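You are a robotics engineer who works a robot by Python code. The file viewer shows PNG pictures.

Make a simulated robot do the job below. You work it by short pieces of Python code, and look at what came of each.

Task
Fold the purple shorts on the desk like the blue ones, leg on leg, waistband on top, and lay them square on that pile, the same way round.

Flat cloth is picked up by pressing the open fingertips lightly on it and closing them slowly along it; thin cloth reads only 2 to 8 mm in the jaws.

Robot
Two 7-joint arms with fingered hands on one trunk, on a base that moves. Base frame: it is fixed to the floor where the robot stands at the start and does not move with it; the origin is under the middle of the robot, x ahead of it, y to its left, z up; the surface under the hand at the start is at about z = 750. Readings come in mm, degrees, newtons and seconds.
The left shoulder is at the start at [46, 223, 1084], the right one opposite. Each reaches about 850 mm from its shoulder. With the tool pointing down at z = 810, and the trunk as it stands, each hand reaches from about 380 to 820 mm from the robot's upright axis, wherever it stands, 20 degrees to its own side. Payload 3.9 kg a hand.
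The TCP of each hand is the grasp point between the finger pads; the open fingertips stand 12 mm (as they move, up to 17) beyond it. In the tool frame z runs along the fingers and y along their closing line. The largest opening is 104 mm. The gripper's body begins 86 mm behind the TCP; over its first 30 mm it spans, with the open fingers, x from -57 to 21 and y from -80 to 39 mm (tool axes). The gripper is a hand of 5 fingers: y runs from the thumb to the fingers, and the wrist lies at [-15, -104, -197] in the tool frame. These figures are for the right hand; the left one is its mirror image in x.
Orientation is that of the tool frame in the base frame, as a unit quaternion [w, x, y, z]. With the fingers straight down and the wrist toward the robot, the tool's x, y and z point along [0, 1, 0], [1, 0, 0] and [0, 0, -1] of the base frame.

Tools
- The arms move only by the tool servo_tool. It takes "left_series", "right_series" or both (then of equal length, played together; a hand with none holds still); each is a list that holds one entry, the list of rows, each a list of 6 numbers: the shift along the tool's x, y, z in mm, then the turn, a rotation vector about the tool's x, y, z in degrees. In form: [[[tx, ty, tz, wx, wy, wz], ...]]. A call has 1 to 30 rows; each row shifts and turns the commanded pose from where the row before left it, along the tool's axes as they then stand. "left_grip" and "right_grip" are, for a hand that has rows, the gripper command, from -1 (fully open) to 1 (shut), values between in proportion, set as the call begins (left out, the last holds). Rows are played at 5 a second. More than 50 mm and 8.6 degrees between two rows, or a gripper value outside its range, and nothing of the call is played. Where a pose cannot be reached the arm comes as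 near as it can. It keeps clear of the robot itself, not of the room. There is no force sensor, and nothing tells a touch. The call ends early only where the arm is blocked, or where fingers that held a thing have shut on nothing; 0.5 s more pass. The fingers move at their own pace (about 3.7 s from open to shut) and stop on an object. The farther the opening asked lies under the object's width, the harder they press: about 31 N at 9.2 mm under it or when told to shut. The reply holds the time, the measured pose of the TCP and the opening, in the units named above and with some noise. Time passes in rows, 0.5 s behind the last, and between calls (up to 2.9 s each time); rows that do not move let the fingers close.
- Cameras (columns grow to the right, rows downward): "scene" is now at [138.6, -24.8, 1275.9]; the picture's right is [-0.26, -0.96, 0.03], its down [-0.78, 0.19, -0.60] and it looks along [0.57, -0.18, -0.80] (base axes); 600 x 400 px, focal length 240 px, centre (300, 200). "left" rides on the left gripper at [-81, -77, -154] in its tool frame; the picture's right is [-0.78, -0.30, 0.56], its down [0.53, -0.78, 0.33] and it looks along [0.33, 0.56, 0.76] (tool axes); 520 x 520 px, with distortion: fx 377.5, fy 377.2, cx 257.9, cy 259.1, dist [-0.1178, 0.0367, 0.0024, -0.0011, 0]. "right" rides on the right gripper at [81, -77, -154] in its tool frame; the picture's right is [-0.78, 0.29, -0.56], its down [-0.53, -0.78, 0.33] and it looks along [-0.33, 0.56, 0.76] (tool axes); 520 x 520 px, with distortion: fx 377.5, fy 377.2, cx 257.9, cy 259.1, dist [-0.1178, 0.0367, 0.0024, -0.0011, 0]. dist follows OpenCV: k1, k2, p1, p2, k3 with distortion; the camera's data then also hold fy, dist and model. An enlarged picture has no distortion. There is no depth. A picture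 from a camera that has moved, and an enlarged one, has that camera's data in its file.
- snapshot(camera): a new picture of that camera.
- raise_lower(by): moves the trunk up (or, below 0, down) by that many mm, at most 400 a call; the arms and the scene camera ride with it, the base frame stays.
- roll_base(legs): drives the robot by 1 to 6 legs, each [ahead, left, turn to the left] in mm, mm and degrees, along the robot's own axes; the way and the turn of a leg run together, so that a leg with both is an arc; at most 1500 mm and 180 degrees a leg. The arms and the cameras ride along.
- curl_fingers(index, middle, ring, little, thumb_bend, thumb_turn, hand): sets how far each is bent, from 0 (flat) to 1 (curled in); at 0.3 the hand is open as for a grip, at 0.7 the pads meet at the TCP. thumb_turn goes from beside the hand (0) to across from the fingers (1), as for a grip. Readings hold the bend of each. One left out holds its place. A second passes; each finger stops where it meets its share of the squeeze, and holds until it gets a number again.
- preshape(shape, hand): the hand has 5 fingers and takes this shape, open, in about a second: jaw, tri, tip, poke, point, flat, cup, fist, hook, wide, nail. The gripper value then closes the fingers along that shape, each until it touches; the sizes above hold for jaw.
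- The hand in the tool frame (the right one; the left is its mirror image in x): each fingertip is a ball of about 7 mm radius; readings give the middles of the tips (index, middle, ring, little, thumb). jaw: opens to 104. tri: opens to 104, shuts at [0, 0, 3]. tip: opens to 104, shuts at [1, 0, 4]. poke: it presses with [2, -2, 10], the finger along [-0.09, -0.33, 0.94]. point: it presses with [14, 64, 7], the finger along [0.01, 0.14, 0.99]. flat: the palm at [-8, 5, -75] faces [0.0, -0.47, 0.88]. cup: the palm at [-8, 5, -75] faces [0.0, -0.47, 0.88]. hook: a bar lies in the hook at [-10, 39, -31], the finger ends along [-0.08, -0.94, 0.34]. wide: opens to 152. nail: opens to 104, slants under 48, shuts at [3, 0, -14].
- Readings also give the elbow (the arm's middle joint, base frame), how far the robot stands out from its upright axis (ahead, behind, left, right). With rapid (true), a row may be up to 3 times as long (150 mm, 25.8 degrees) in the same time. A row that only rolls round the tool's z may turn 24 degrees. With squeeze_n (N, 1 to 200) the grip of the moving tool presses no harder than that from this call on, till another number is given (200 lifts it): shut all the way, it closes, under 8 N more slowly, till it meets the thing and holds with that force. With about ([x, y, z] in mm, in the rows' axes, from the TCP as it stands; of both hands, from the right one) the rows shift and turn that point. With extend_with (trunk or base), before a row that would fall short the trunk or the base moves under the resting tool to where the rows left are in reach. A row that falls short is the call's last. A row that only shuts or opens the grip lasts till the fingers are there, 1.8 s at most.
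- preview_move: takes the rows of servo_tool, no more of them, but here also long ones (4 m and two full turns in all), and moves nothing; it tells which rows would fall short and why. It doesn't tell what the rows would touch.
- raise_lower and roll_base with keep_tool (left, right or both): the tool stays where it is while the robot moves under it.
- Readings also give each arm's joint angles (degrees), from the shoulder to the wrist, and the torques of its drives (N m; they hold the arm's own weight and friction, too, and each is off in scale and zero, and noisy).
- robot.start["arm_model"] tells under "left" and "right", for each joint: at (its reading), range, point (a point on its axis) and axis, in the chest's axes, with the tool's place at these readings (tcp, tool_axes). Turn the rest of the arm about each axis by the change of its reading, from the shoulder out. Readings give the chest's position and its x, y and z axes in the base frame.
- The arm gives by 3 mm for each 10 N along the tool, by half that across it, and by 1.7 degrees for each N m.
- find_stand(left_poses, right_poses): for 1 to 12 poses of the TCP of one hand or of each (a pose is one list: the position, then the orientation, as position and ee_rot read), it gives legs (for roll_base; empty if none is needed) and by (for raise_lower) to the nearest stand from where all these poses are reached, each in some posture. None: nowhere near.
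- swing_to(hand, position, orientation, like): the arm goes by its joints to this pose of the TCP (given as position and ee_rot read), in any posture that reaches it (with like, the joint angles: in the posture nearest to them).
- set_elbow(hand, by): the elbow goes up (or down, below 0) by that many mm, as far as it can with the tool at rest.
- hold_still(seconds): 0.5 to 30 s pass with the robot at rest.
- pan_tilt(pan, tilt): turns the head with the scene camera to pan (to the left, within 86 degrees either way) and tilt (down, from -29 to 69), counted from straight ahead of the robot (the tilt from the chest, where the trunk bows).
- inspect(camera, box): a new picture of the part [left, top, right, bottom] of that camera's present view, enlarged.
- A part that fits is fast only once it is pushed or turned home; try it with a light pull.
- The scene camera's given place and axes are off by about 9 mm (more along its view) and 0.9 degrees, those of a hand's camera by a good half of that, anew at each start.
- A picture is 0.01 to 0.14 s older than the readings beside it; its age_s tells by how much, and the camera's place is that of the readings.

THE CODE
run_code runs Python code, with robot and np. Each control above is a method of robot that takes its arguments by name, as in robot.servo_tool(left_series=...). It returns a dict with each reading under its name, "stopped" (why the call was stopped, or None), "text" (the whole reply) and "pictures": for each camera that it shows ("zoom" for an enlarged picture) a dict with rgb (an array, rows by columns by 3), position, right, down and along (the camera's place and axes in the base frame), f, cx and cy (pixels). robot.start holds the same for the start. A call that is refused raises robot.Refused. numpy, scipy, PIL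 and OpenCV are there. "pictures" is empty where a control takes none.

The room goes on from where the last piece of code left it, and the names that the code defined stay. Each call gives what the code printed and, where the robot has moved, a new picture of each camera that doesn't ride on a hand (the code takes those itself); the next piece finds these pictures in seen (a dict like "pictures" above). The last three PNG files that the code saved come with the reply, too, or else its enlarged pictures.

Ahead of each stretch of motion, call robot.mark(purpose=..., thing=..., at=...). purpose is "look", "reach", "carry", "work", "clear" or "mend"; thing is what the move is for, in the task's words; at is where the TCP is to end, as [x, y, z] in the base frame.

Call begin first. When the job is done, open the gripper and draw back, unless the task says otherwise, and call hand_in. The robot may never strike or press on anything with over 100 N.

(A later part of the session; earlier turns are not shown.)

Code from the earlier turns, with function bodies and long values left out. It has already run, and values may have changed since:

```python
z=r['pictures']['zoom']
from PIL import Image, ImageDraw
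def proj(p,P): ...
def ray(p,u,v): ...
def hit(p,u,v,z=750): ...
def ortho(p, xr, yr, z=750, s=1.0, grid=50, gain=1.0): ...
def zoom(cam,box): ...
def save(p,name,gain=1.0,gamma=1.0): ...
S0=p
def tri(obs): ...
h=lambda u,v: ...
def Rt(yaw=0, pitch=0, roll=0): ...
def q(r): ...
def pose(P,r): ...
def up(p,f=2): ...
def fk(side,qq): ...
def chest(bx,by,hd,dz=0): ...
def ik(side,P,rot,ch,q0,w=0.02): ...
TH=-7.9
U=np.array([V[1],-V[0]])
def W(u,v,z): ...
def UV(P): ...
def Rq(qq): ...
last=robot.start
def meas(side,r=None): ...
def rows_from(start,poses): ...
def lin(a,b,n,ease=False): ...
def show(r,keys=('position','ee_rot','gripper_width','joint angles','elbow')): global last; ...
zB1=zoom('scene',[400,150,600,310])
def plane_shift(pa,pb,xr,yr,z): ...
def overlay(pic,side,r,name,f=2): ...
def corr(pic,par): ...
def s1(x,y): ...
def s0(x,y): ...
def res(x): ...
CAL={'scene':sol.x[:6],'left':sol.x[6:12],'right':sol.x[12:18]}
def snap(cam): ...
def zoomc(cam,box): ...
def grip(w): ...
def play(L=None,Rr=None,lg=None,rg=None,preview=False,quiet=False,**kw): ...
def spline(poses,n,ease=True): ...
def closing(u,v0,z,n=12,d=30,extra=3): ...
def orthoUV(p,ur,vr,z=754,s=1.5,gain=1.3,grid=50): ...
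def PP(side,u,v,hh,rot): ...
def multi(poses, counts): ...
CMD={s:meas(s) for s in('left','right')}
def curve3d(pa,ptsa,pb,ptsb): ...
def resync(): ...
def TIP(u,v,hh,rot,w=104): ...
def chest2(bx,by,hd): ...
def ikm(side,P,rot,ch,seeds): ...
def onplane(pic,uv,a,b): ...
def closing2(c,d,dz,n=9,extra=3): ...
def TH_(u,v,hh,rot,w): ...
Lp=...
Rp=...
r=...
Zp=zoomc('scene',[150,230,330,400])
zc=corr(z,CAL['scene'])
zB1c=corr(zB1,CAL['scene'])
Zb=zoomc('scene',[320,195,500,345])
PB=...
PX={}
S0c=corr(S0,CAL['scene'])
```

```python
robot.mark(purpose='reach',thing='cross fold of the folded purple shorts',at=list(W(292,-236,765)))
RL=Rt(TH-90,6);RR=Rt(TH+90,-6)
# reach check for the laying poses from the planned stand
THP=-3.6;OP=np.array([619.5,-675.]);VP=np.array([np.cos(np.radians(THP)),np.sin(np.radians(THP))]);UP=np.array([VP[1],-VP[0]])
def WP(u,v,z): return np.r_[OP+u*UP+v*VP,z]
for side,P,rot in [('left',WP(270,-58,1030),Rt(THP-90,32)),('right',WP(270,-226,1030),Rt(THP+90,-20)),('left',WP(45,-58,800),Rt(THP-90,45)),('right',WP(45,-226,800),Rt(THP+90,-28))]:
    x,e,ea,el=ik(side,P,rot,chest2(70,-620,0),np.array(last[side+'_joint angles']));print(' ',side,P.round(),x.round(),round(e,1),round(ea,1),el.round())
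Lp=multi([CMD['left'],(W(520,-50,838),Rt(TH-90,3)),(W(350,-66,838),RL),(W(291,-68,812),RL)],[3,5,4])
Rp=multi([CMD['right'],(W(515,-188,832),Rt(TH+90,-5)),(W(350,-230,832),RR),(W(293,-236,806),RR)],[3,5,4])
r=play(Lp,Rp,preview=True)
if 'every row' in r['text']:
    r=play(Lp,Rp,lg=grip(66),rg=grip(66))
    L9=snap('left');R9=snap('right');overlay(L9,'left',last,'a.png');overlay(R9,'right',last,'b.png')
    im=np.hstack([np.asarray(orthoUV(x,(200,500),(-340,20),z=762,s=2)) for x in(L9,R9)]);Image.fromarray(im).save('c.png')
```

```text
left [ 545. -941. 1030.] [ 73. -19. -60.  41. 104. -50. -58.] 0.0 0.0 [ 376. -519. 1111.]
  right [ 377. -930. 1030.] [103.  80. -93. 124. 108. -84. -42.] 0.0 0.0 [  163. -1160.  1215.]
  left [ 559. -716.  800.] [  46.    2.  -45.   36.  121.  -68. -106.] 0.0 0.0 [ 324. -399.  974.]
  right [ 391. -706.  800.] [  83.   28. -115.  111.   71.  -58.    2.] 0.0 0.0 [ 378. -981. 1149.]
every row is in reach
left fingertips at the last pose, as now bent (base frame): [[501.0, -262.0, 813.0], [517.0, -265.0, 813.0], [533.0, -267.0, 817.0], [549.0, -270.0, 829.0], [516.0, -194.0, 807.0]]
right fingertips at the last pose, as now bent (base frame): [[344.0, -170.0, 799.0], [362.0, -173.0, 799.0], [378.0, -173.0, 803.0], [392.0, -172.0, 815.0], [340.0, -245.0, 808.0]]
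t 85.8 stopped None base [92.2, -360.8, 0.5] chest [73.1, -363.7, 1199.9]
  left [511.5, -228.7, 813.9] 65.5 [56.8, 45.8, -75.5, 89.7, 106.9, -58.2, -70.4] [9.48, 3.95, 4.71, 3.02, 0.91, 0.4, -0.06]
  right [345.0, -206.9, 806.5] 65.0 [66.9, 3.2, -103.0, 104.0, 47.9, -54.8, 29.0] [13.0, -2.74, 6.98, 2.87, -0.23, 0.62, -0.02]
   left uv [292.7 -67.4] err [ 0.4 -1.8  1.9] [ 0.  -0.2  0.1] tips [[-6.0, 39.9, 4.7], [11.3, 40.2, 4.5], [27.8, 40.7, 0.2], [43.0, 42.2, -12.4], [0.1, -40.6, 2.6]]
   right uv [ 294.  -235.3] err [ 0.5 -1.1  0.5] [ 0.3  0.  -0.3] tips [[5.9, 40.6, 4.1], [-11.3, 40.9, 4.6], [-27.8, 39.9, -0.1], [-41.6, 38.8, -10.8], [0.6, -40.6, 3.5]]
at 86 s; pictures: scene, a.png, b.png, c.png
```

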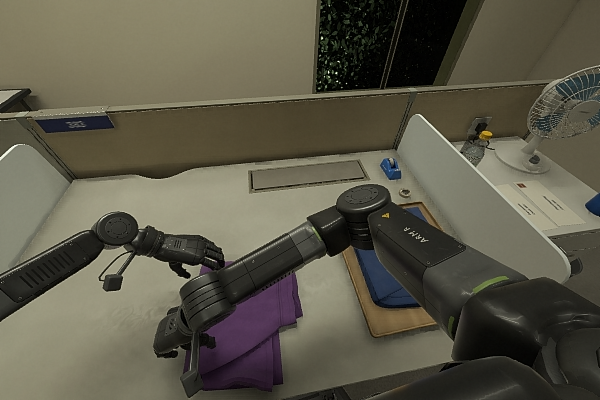

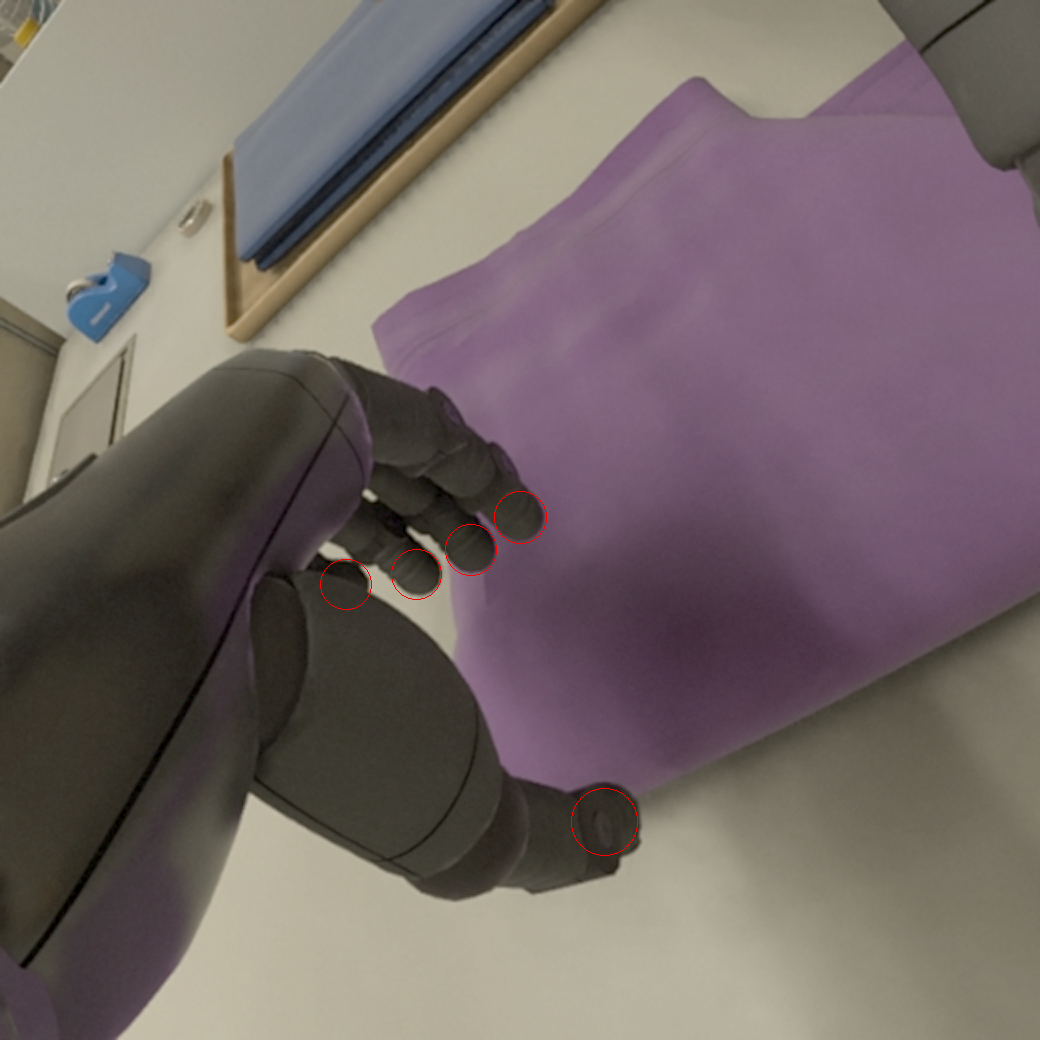

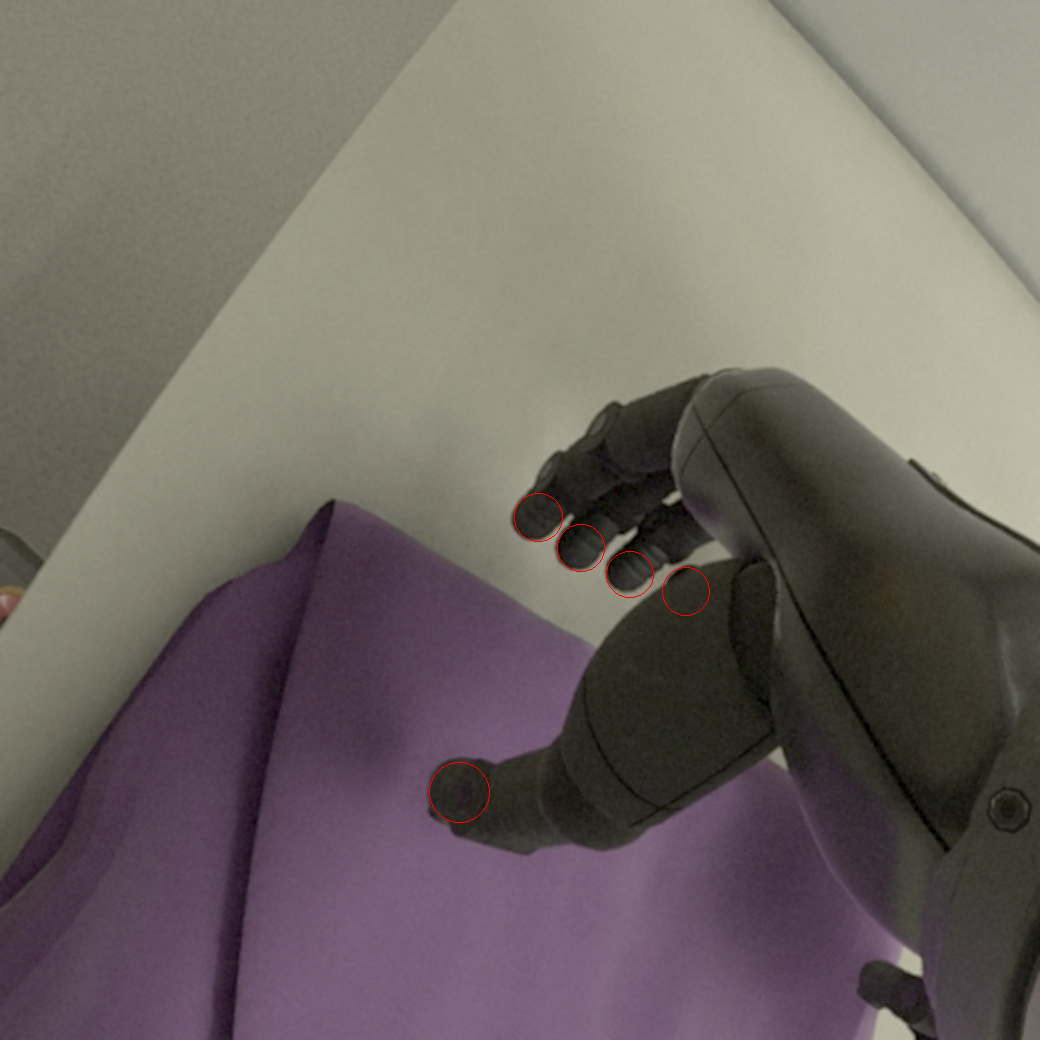

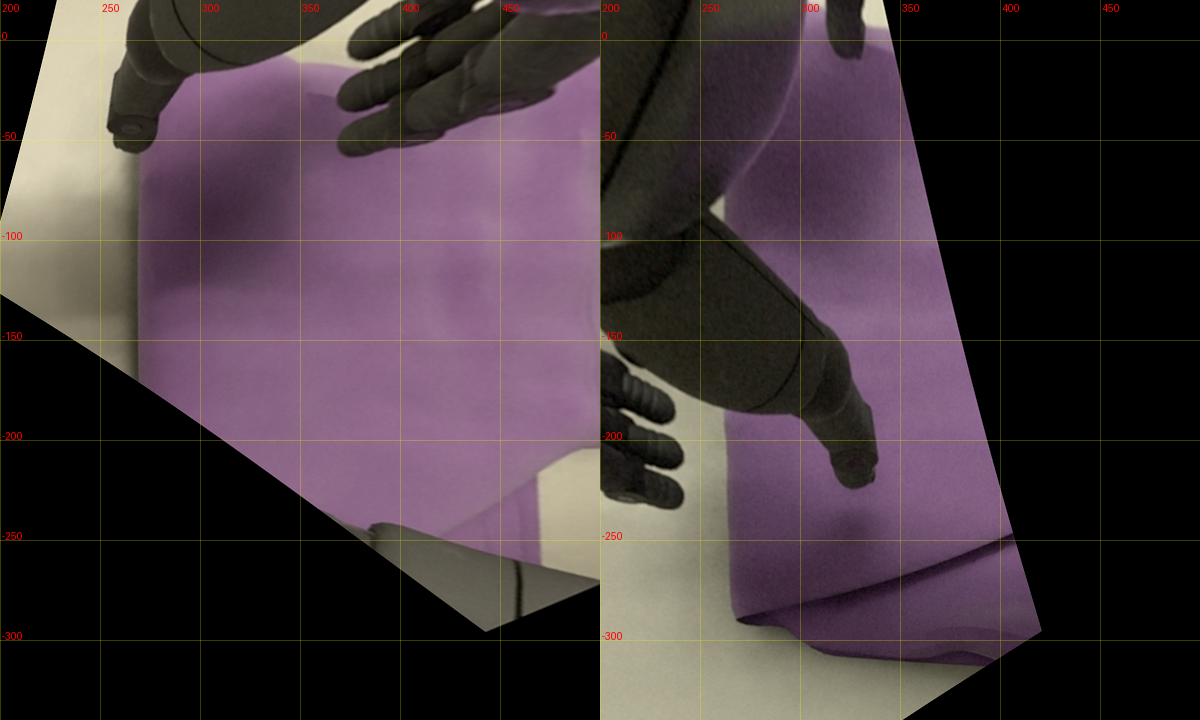

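```python
Lp=spline([CMD['left'],(W(290,-68,762),RL)],6);Rp=spline([CMD['right'],(W(292,-236,763.5),RR)],6)
r=play(Lp,Rp)
L9=snap('left');R9=snap('right');overlay(L9,'left',last,'a.png');overlay(R9,'right',last,'b.png')
def tips(): print([ (s[0],UV(meas(s)[0]+meas(s)[1].apply(t)).round().tolist(),round(float((meas(s)[0]+meas(s)[1].apply(t))[2]-750),1)) for s in('left','right') for t in last[s+'_fingertips']])
tips()
```

```text
t 87.5 stopped None base [92.2, -360.8, 0.5] chest [72.3, -363.9, 1200.0]
  left [511.6, -228.2, 765.9] 65.5 [52.1, 42.7, -75.3, 83.2, 106.4, -56.3, -76.5] [7.49, 4.99, 3.21, 2.79, 0.27, 0.4, 0.03]
  right [344.8, -205.2, 766.0] 65.0 [62.7, 2.7, -105.4, 98.9, 44.5, -50.9, 27.2] [10.6, -2.35, 4.94, 2.66, -0.13, 0.36, 0.01]
   left uv [292.2 -67.4] err [ 0.3 -2.3  3.9] [ 0.  -0.2  0.1] tips [[-6.0, 39.9, 4.7], [11.3, 40.2, 4.5], [27.0, 40.8, -0.3], [43.0, 42.2, -12.4], [0.1, -40.6, 2.6]]
   right uv [ 292.4 -235.8] err [ 0.2 -0.4  2.5] [ 0.4 -0.1 -0.1] tips [[6.1, 38.3, 3.0], [-11.3, 40.9, 4.6], [-27.8, 39.9, -0.1], [-41.6, 38.8, -10.8], [-0.2, -41.8, 2.1]]
[('l', [332.0, -73.0], 15.4), ('l', [333.0, -56.0], 15.6), ('l', [333.0, -40.0], 20.5), ('l', [333.0, -24.0], 32.8), ('l', [252.0, -67.0], 9.1), ('r', [255.0, -242.0], 9.3), ('r', [252.0, -224.0], 7.4), ('r', [253.0, -208.0], 12.2), ('r', [253.0, -194.0], 23.0), ('r', [334.0, -236.0], 18.0)]
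at 87 s; pictures: scene, a.png, b.png
```

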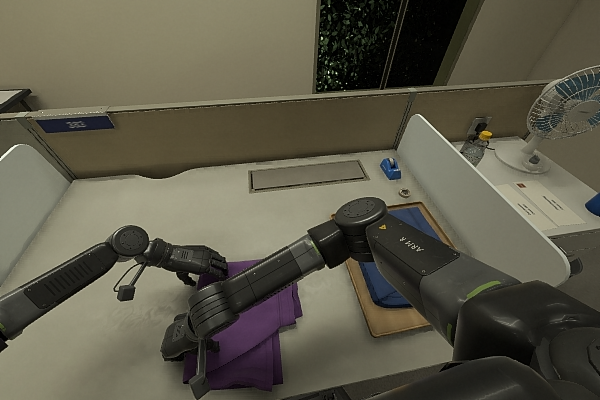

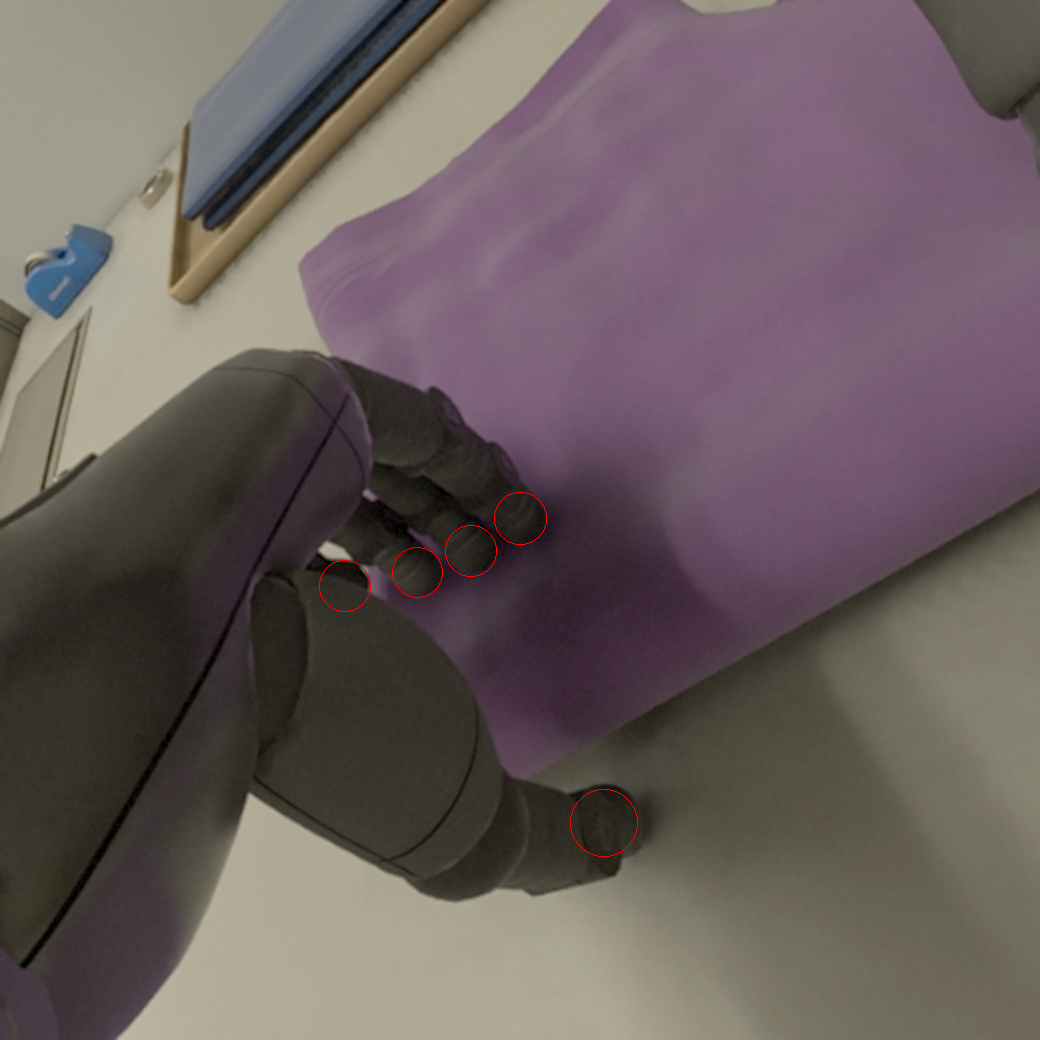

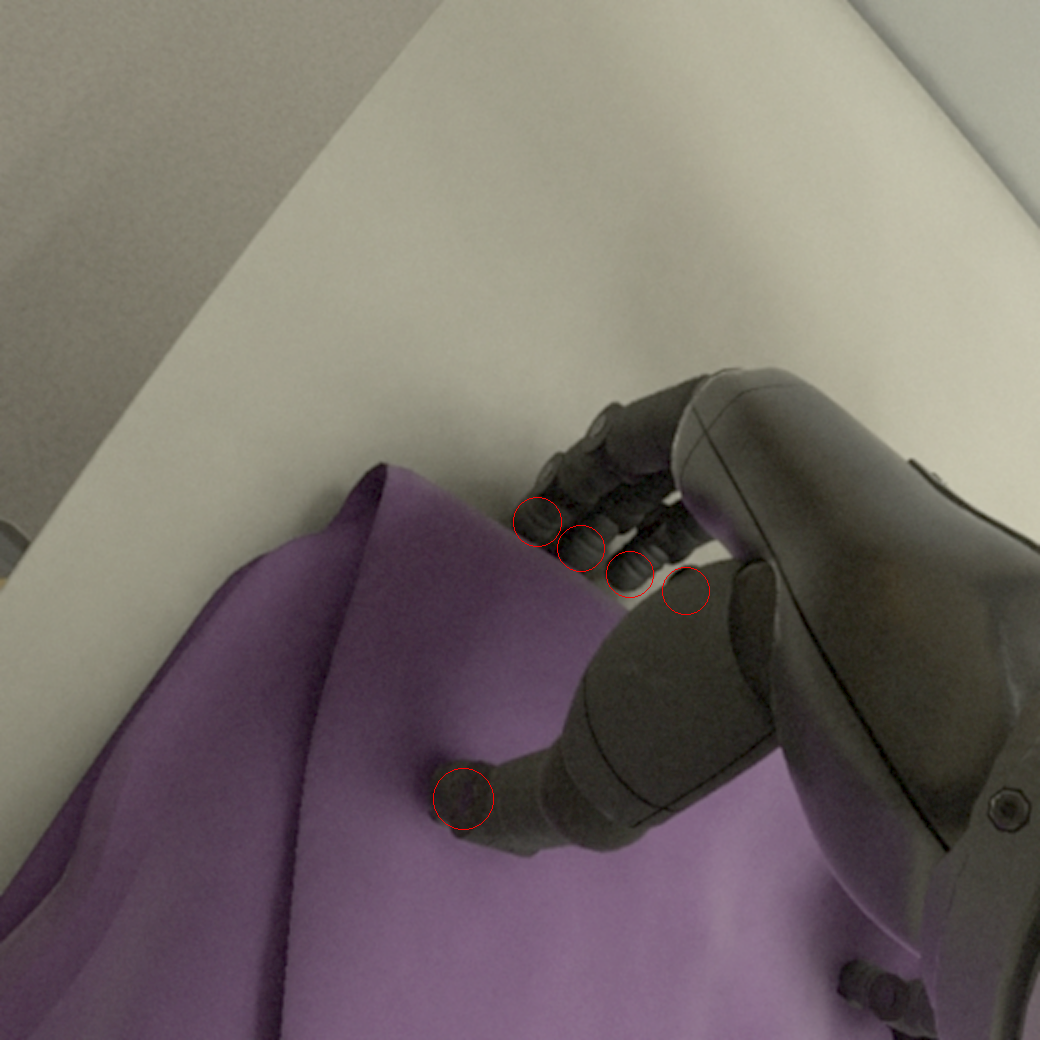

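```python
def closing3(side,n=12,extra=3):
    c=CMD[side][0];out=[]
    for i in range(1,n+extra+1):
        k=min(i/n,1);t=6+12*k
        out.append((c+np.r_[U*30*k,2.0*k**3],Rt(TH-90,t) if side=='left' else Rt(TH+90,-t)))
    return out
Lp,Rp=closing3('left'),closing3('right')
r=play(Lp,Rp,preview=True)
if 'every row' in r['text']:
    r=play(Lp,Rp,lg=1,rg=1);tips()
    L9=snap('left');R9=snap('right');save(up(L9),'a.png',1.4,0.6);save(up(R9),'b.png',1.4,0.6)
    save(up(zoomc('scene',[130,230,385,400])),'c.png',1.3,0.6)
```

```text
every row is in reach
left fingertips at the last pose, as now bent (base frame): [[496.0, -296.0, 774.0], [513.0, -298.0, 774.0], [529.0, -300.0, 778.0], [545.0, -299.0, 791.0], [513.0, -220.0, 750.0]]
right fingertips at the last pose, as now bent (base frame): [[340.0, -200.0, 750.0], [357.0, -201.0, 750.0], [374.0, -202.0, 754.0], [388.0, -202.0, 765.0], [337.0, -276.0, 776.0]]
t 91.0 stopped None base [92.2, -360.8, 0.5] chest [71.6, -363.7, 1200.7]
  left [507.1, -259.1, 770.4] 0.0 [46.8, 40.2, -70.0, 78.5, 118.3, -57.0, -88.1] [7.05, 7.37, 2.58, 1.22, -0.77, 0.83, -0.3]
  right [341.7, -235.5, 767.6] 5.6 [66.4, -0.3, -106.6, 97.6, 54.0, -61.1, 25.1] [11.26, -3.44, 4.71, 2.4, 0.25, -0.03, 0.08]
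   left uv [323.5 -67.6] err [-0.1 -3.5  6.4] [-0.4 -0.3  0.1] tips [[-7.2, 2.9, 4.4], [12.6, 1.9, 3.8], [27.6, 1.2, 0.7], [42.6, 0.7, -12.9], [-0.9, -16.0, 2.4]]
   right uv [ 322.8 -234.7] err [ 1.2 -1.   2.1] [ 0.1 -0.5  0.3] tips [[6.0, 3.3, 4.3], [-11.0, 0.8, 5.3], [-28.1, 0.8, 0.9], [-43.2, 42.4, -12.6], [-1.2, -26.3, 3.4]]
[('l', [328.0, -75.0], 17.1), ('l', [326.0, -55.0], 17.5), ('l', [325.0, -40.0], 20.3), ('l', [320.0, -25.0], 33.1), ('l', [309.0, -68.0], 13.1), ('r', [321.0, -241.0], 12.4), ('r', [324.0, -224.0], 12.4), ('r', [322.0, -207.0], 16.7), ('r', [278.0, -192.0], 17.0), ('r', [349.0, -233.0], 22.4)]
at 92 s; pictures: scene, a.png, b.png, c.png
```

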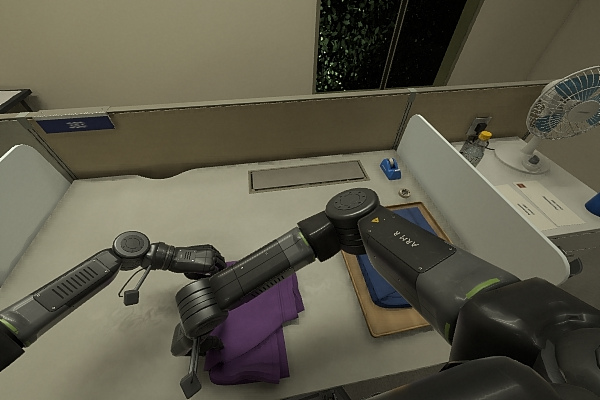

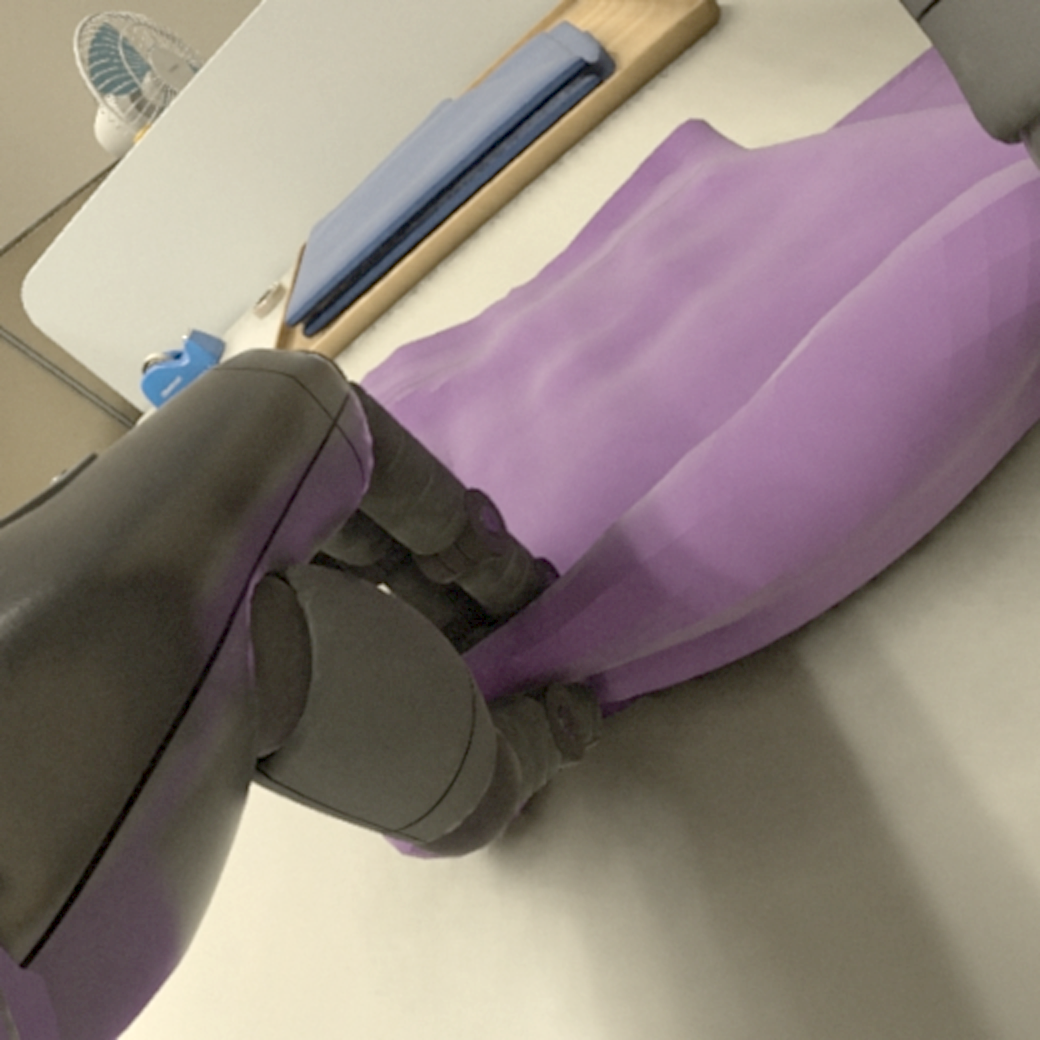

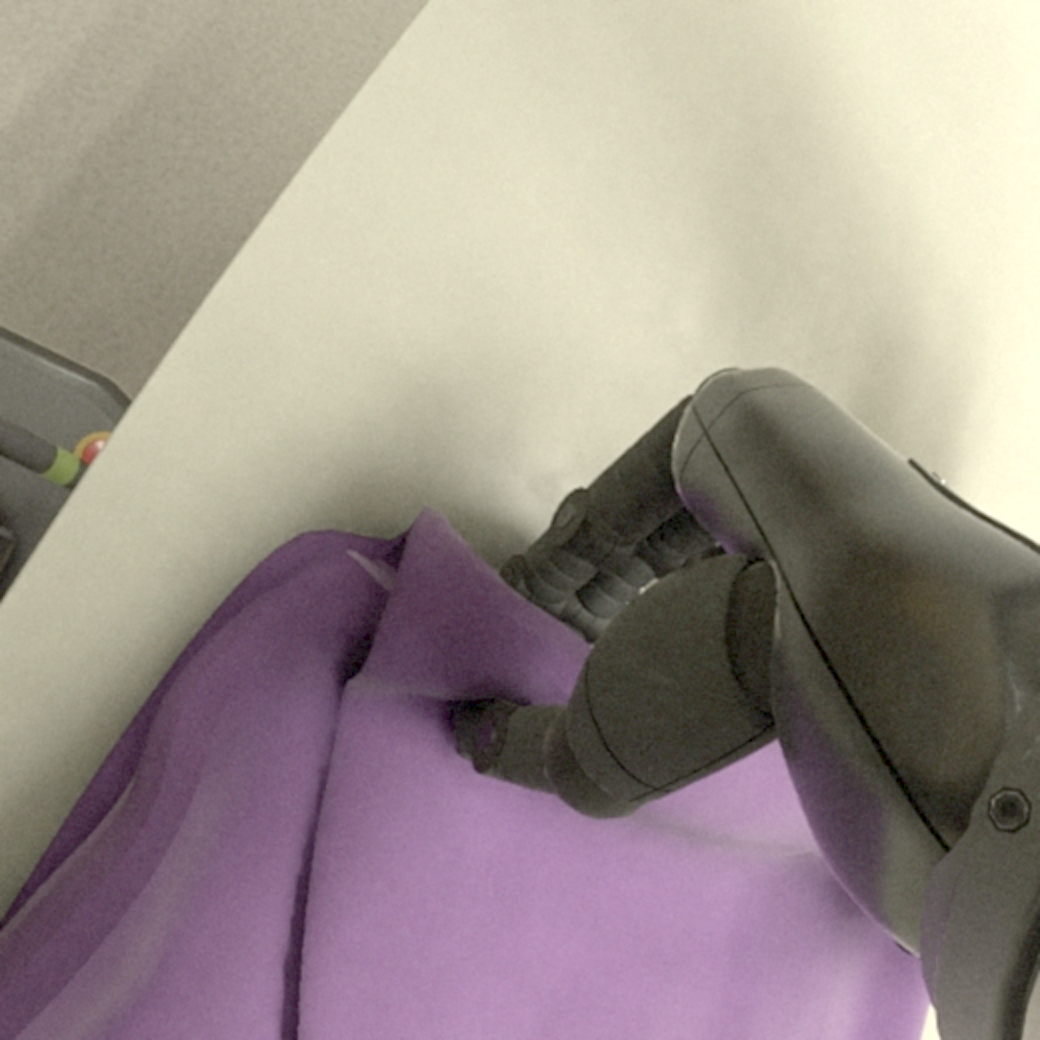

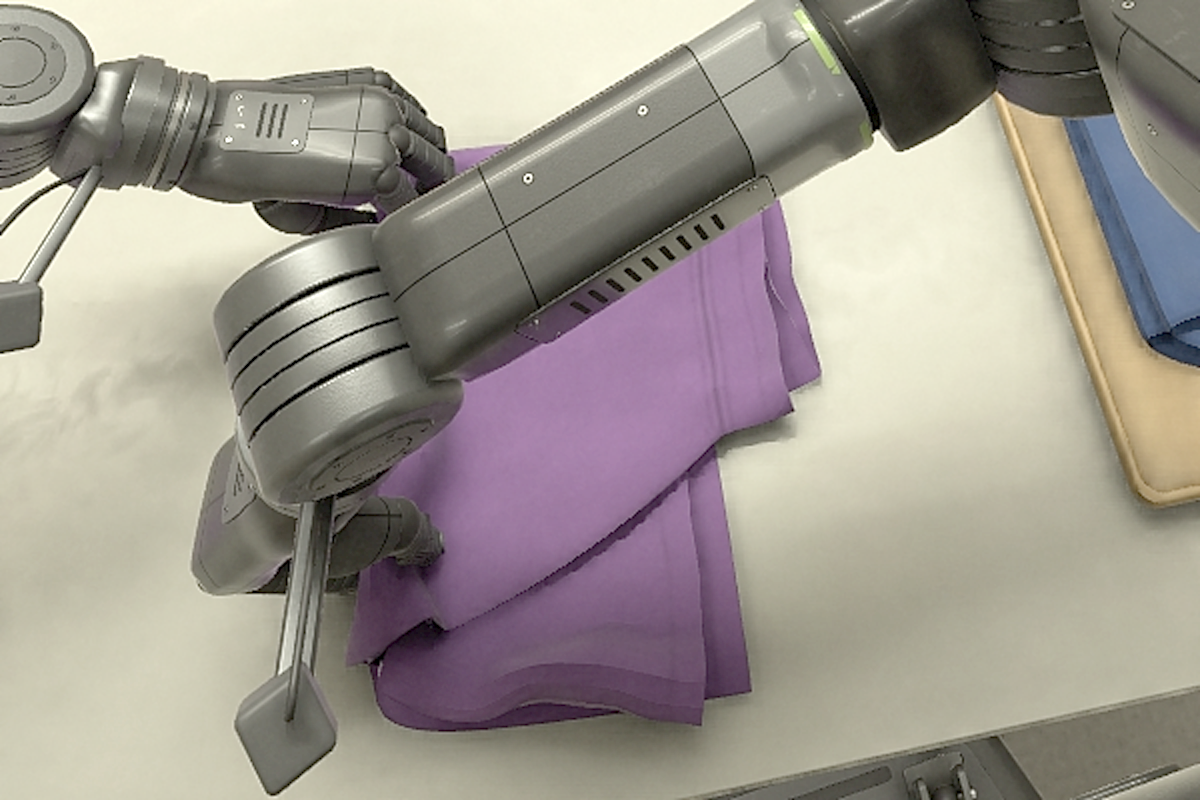

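```python
robot.mark(purpose='carry',thing='folded purple shorts onto the blue pile',at=list(WP(45,-226,800)))
OFF={'left':np.array([0,-6,3.]),'right':np.array([0,-11,4.])}
Lp=multi([CMD['left'],PP('left',323,-68,28,Rt(TH-90,18)),PP('left',358,-68,85,Rt(TH-90,18))],[3,5])
Rp=multi([CMD['right'],PP('right',336,-236,28,Rt(TH+90,-18)),PP('right',366,-237,85,Rt(TH+90,-16))],[3,5])
r=play(Lp,Rp,preview=True)
if 'every row' in r['text']:
    r=play(Lp,Rp);tips()
    L9=snap('left');R9=snap('right');save(up(L9),'a.png',1.4,0.6);save(up(R9),'b.png',1.4,0.6)
    save(up(zoomc('scene',[130,230,385,400])),'c.png',1.3,0.6)
```

```text
every row is in reach
left fingertips at the last pose, as now bent (base frame): [[495.0, -304.0, 839.0], [513.0, -305.0, 837.0], [529.0, -305.0, 841.0], [544.0, -303.0, 854.0], [502.0, -285.0, 834.0]]
right fingertips at the last pose, as now bent (base frame): [[330.0, -267.0, 832.0], [345.0, -269.0, 832.0], [363.0, -273.0, 837.0], [384.0, -232.0, 837.0], [335.0, -289.0, 839.0]]
t 94.3 stopped None base [92.2, -360.8, 0.5] chest [73.1, -364.4, 1200.4]
  left [500.9, -300.0, 841.3] 0.0 [53.6, 41.5, -72.0, 91.0, 114.0, -54.1, -72.1] [9.85, 3.17, 5.37, 2.51, 0.9, 0.75, -0.16]
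  right [335.7, -268.1, 836.4] 0.0 [73.0, 6.8, -102.2, 112.5, 57.0, -65.7, 29.5] [12.77, -3.28, 6.81, 2.54, 0.24, 0.61, 0.08]
   left uv [364.8 -68.1] err [-0.4 -2.   1.6] [ 0.1 -0.1  0.1] tips [[-6.0, 3.8, 3.2], [11.2, 1.7, 5.3], [27.6, 1.2, 0.7], [42.6, 0.7, -12.9], [-0.9, -16.0, 2.4]]
   right uv [ 355.9 -236.1] err [ 0.7 -1.7  0.6] [ 0.2 -0.3  0.1] tips [[6.4, 1.1, 3.8], [-10.0, 1.6, 5.1], [-28.4, -0.3, -0.7], [-43.7, 41.5, -11.5], [-2.3, -20.0, 3.6]]
[('l', [369.0, -74.0], 89.4), ('l', [368.0, -57.0], 86.8), ('l', [366.0, -41.0], 91.0), ('l', [361.0, -26.0], 103.8), ('l', [350.0, -69.0], 84.1), ('r', [356.0, -243.0], 82.4), ('r', [356.0, -226.0], 81.1), ('r', [356.0, -208.0], 87.3), ('r', [313.0, -192.0], 86.4), ('r', [376.0, -234.0], 88.4)]
at 95 s; pictures: scene, a.png, b.png, c.png
```

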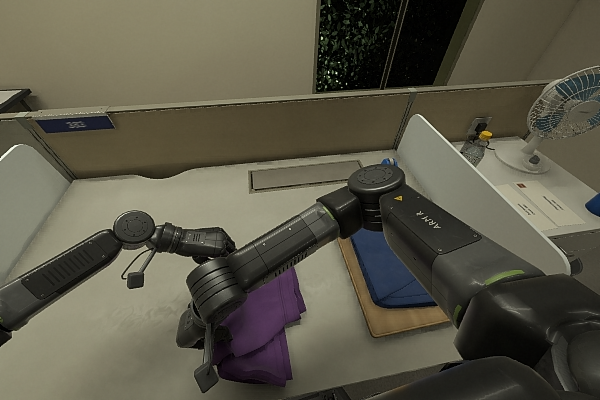

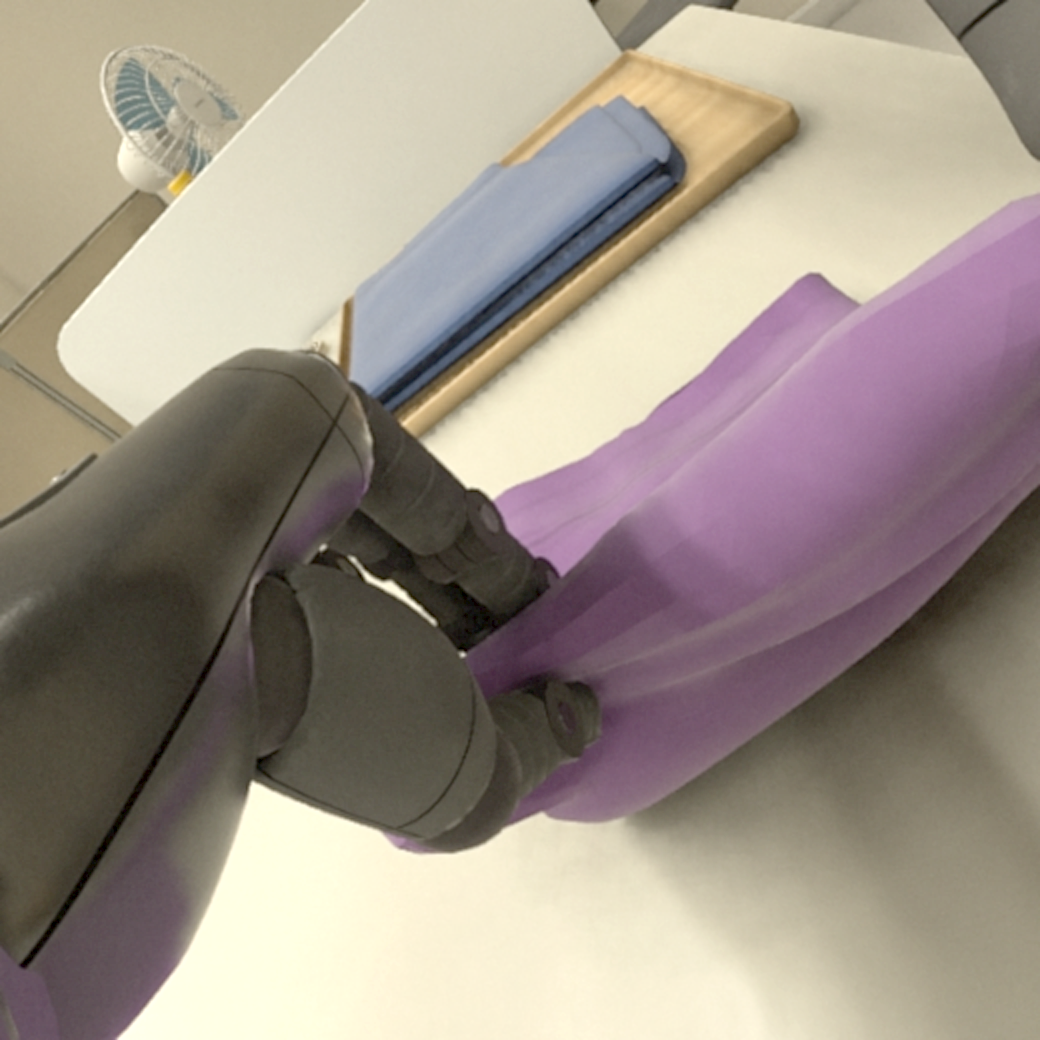

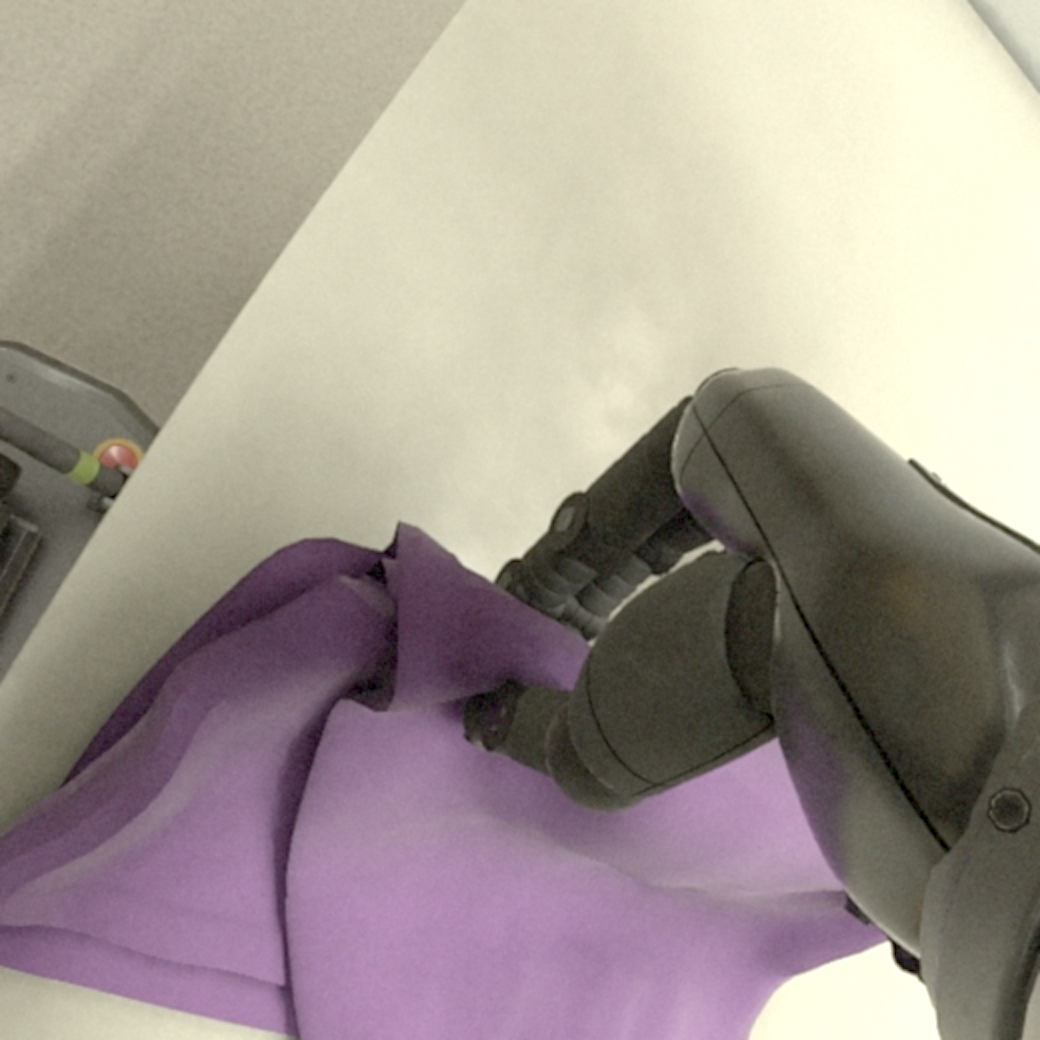

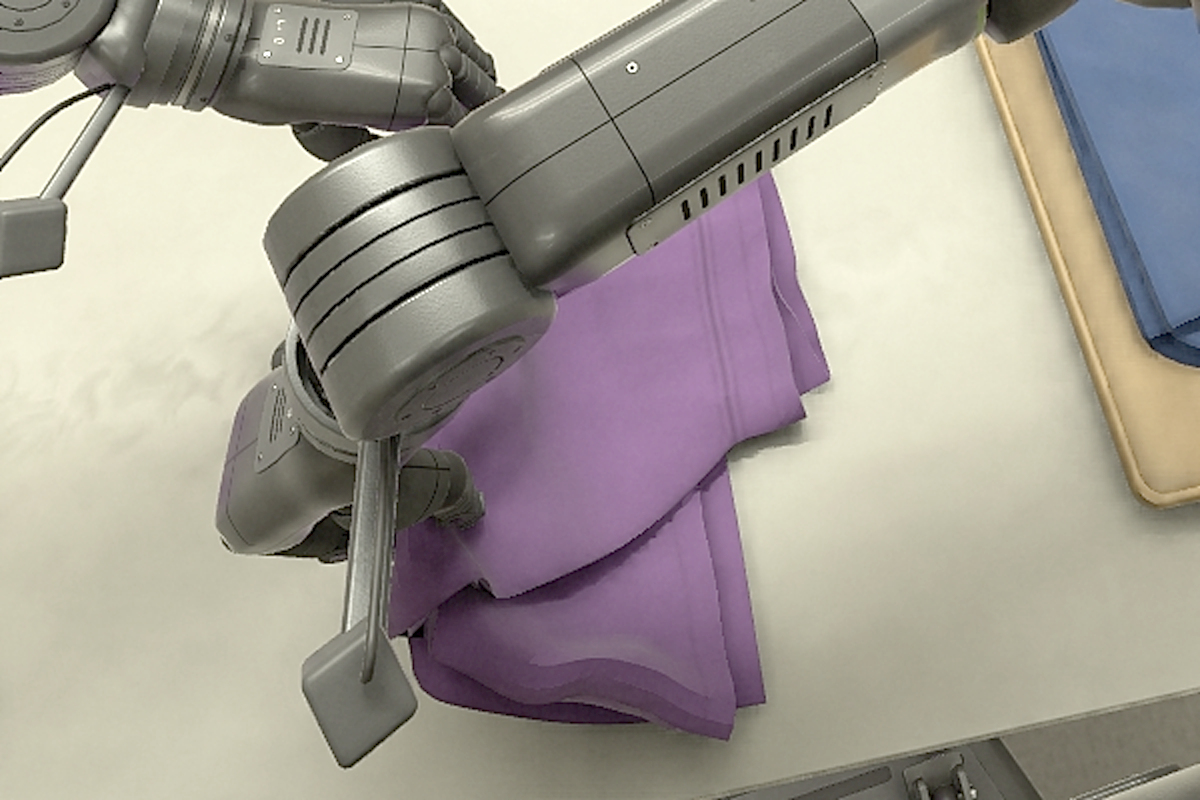

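```python
def PQ(side,u,v,hh,rot,d=(0,0,0)): return (WP(u,v,777+hh)-rot.apply(OFF[side])-np.array(d),rot)
def laypath(d):
    L=[PQ('left',270,-55,255,Rt(THP-90,26),d),PQ('left',235,-55,205,Rt(THP-90,30),d),PQ('left',160,-55,142,Rt(THP-90,36),d),PQ('left',90,-55,72,Rt(THP-90,42),d),PQ('left',45,-55,28,Rt(THP-90,42),d)]
    Rr=[PQ('right',270,-223,255,Rt(THP+90,-14),d),PQ('right',235,-223,205,Rt(THP+90,-18),d),PQ('right',160,-223,142,Rt(THP+90,-24),d),PQ('right',90,-223,72,Rt(THP+90,-30),d),PQ('right',45,-223,28,Rt(THP+90,-32),d)]
    return L,Rr
for d in [(-27,-270,0),(-27,-290,0),(-35,-310,0)]:
    L,Rr=laypath(d)
    Lp=multi([CMD['left'],PP('left',425,-68,165,Rt(TH-90,18)),PP('left',495,-66,240,Rt(TH-89,20)),PP('left',570,-55,280,Rt(TH-88,22)),L[0]],[4,4,4,6])
    Rp=multi([CMD['right'],PP('right',430,-237,165,Rt(TH+90,-14)),PP('right',500,-235,240,Rt(TH+91,-12)),PP('right',577,-223,280,Rt(TH+92,-12)),Rr[0]],[4,4,4,6])
    print(d,UV(L[0][0]).round(),UV(Rr[0][0]).round())
    r=robot.preview_move(left_series=[rows_from(CMD['left'],Lp+multi(L,[3,3,3,3]))],right_series=[rows_from(CMD['right'],Rp+multi(Rr,[3,3,3,3]))]);print(r['text'].split('\nleft fingertips')[0])
```

```text
(-27, -270, 0) [726.  56.] [ 723. -112.]
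right hand would fall short: row 11, 12 (row 11: joint 4 at its end (1 is at the shoulder); short by 22.0 mm and 0.0 degrees; another posture of the arm reaches the last pose; with extend_with the robot looks for a place from which the rows are in reach)
(-27, -290, 0) [706.  54.] [ 703. -115.]
right hand would fall short: row 11, 12 (row 11: joint 4 at its end (1 is at the shoulder); short by 22.0 mm and 0.0 degrees; another posture of the arm reaches the last pose; with extend_with the robot looks for a place from which the rows are in reach)
(-35, -310, 0) [686.  59.] [ 682. -110.]
right hand would fall short: row 11, 12 (row 11: joint 4 at its end (1 is at the shoulder); short by 22.0 mm and 0.0 degrees; another posture of the arm reaches the last pose; with extend_with the robot looks for a place from which the rows are in reach)
at 99 s; pictures: scene
```

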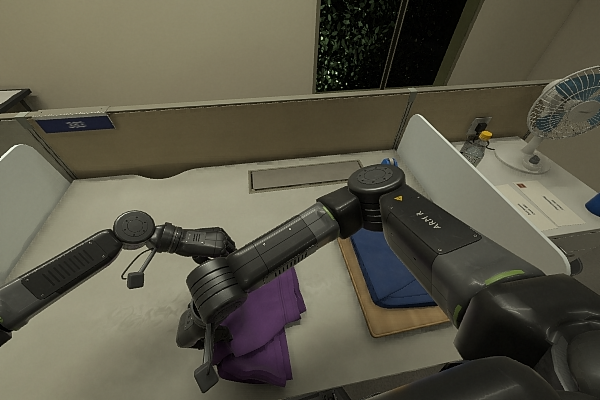

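```python
d=(-27,-280,0);L,Rr=laypath(d)
Lp=multi([CMD['left'],PP('left',422,-62,165,Rt(TH-90,18)),PP('left',490,-35,242,Rt(TH-89,20)),PP('left',575,12,280,Rt(TH-88,22)),L[0]],[4,4,4,6])
Rp=multi([CMD['right'],PP('right',427,-231,165,Rt(TH+90,-14)),PP('right',495,-204,242,Rt(TH+91,-12)),PP('right',582,-156,280,Rt(TH+92,-12)),Rr[0]],[4,4,4,6])
r=robot.preview_move(left_series=[rows_from(CMD['left'],Lp+multi(L,[3,3,3,3]))],right_series=[rows_from(CMD['right'],Rp+multi(Rr,[3,3,3,3]))]);print(r['text'].split('\nleft fingertips')[0])
if 'every row' in r['text']:
    r=play(Lp[:12],Rp[:12]);print(r['left_elbow'],r['right_elbow'])
    L9=snap('left');R9=snap('right');save(up(L9),'a.png',1.4,0.6);save(up(R9),'b.png',1.4,0.6)
    save(up(zoomc('scene',[150,150,510,390])),'c.png',1.3,0.6)
```

```text
every row is in reach
t 104.9 stopped None base [92.2, -360.8, 0.5] chest [73.9, -366.2, 1199.7]
  left [550.5, -526.4, 1036.5] 0.0 [77.3, 10.4, -71.9, 77.4, 108.4, -53.1, -41.8] [12.77, -1.99, 5.43, 1.94, 0.51, 1.45, 0.01]
  right [385.9, -494.5, 1032.2] 0.0 [91.5, 55.4, -79.1, 133.7, 99.8, -72.8, -5.3] [11.33, 0.12, 6.18, -0.33, 0.25, 0.46, 0.0]
   left uv [582.3  12.1] err [-0.4 -2.8  1.5] [ 0.1  0.1 -0.1] tips [[-6.0, 3.8, 3.2], [11.2, 1.7, 5.3], [27.6, 1.2, 0.7], [42.6, 0.7, -12.9], [-0.9, -16.0, 2.4]]
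   right uv [ 573.3 -155.3] err [ 0.7 -3.   0.6] [ 0.2 -0.1 -0.1] tips [[7.4, 1.2, 3.5], [-10.0, 1.6, 5.1], [-28.4, -0.3, -0.7], [-43.7, 41.5, -11.5], [-2.3, -20.0, 3.6]]
[429.0, -101.0, 1127.0] [315.0, -847.0, 1204.0]
at 106 s; pictures: scene, a.png, b.png, c.png
```

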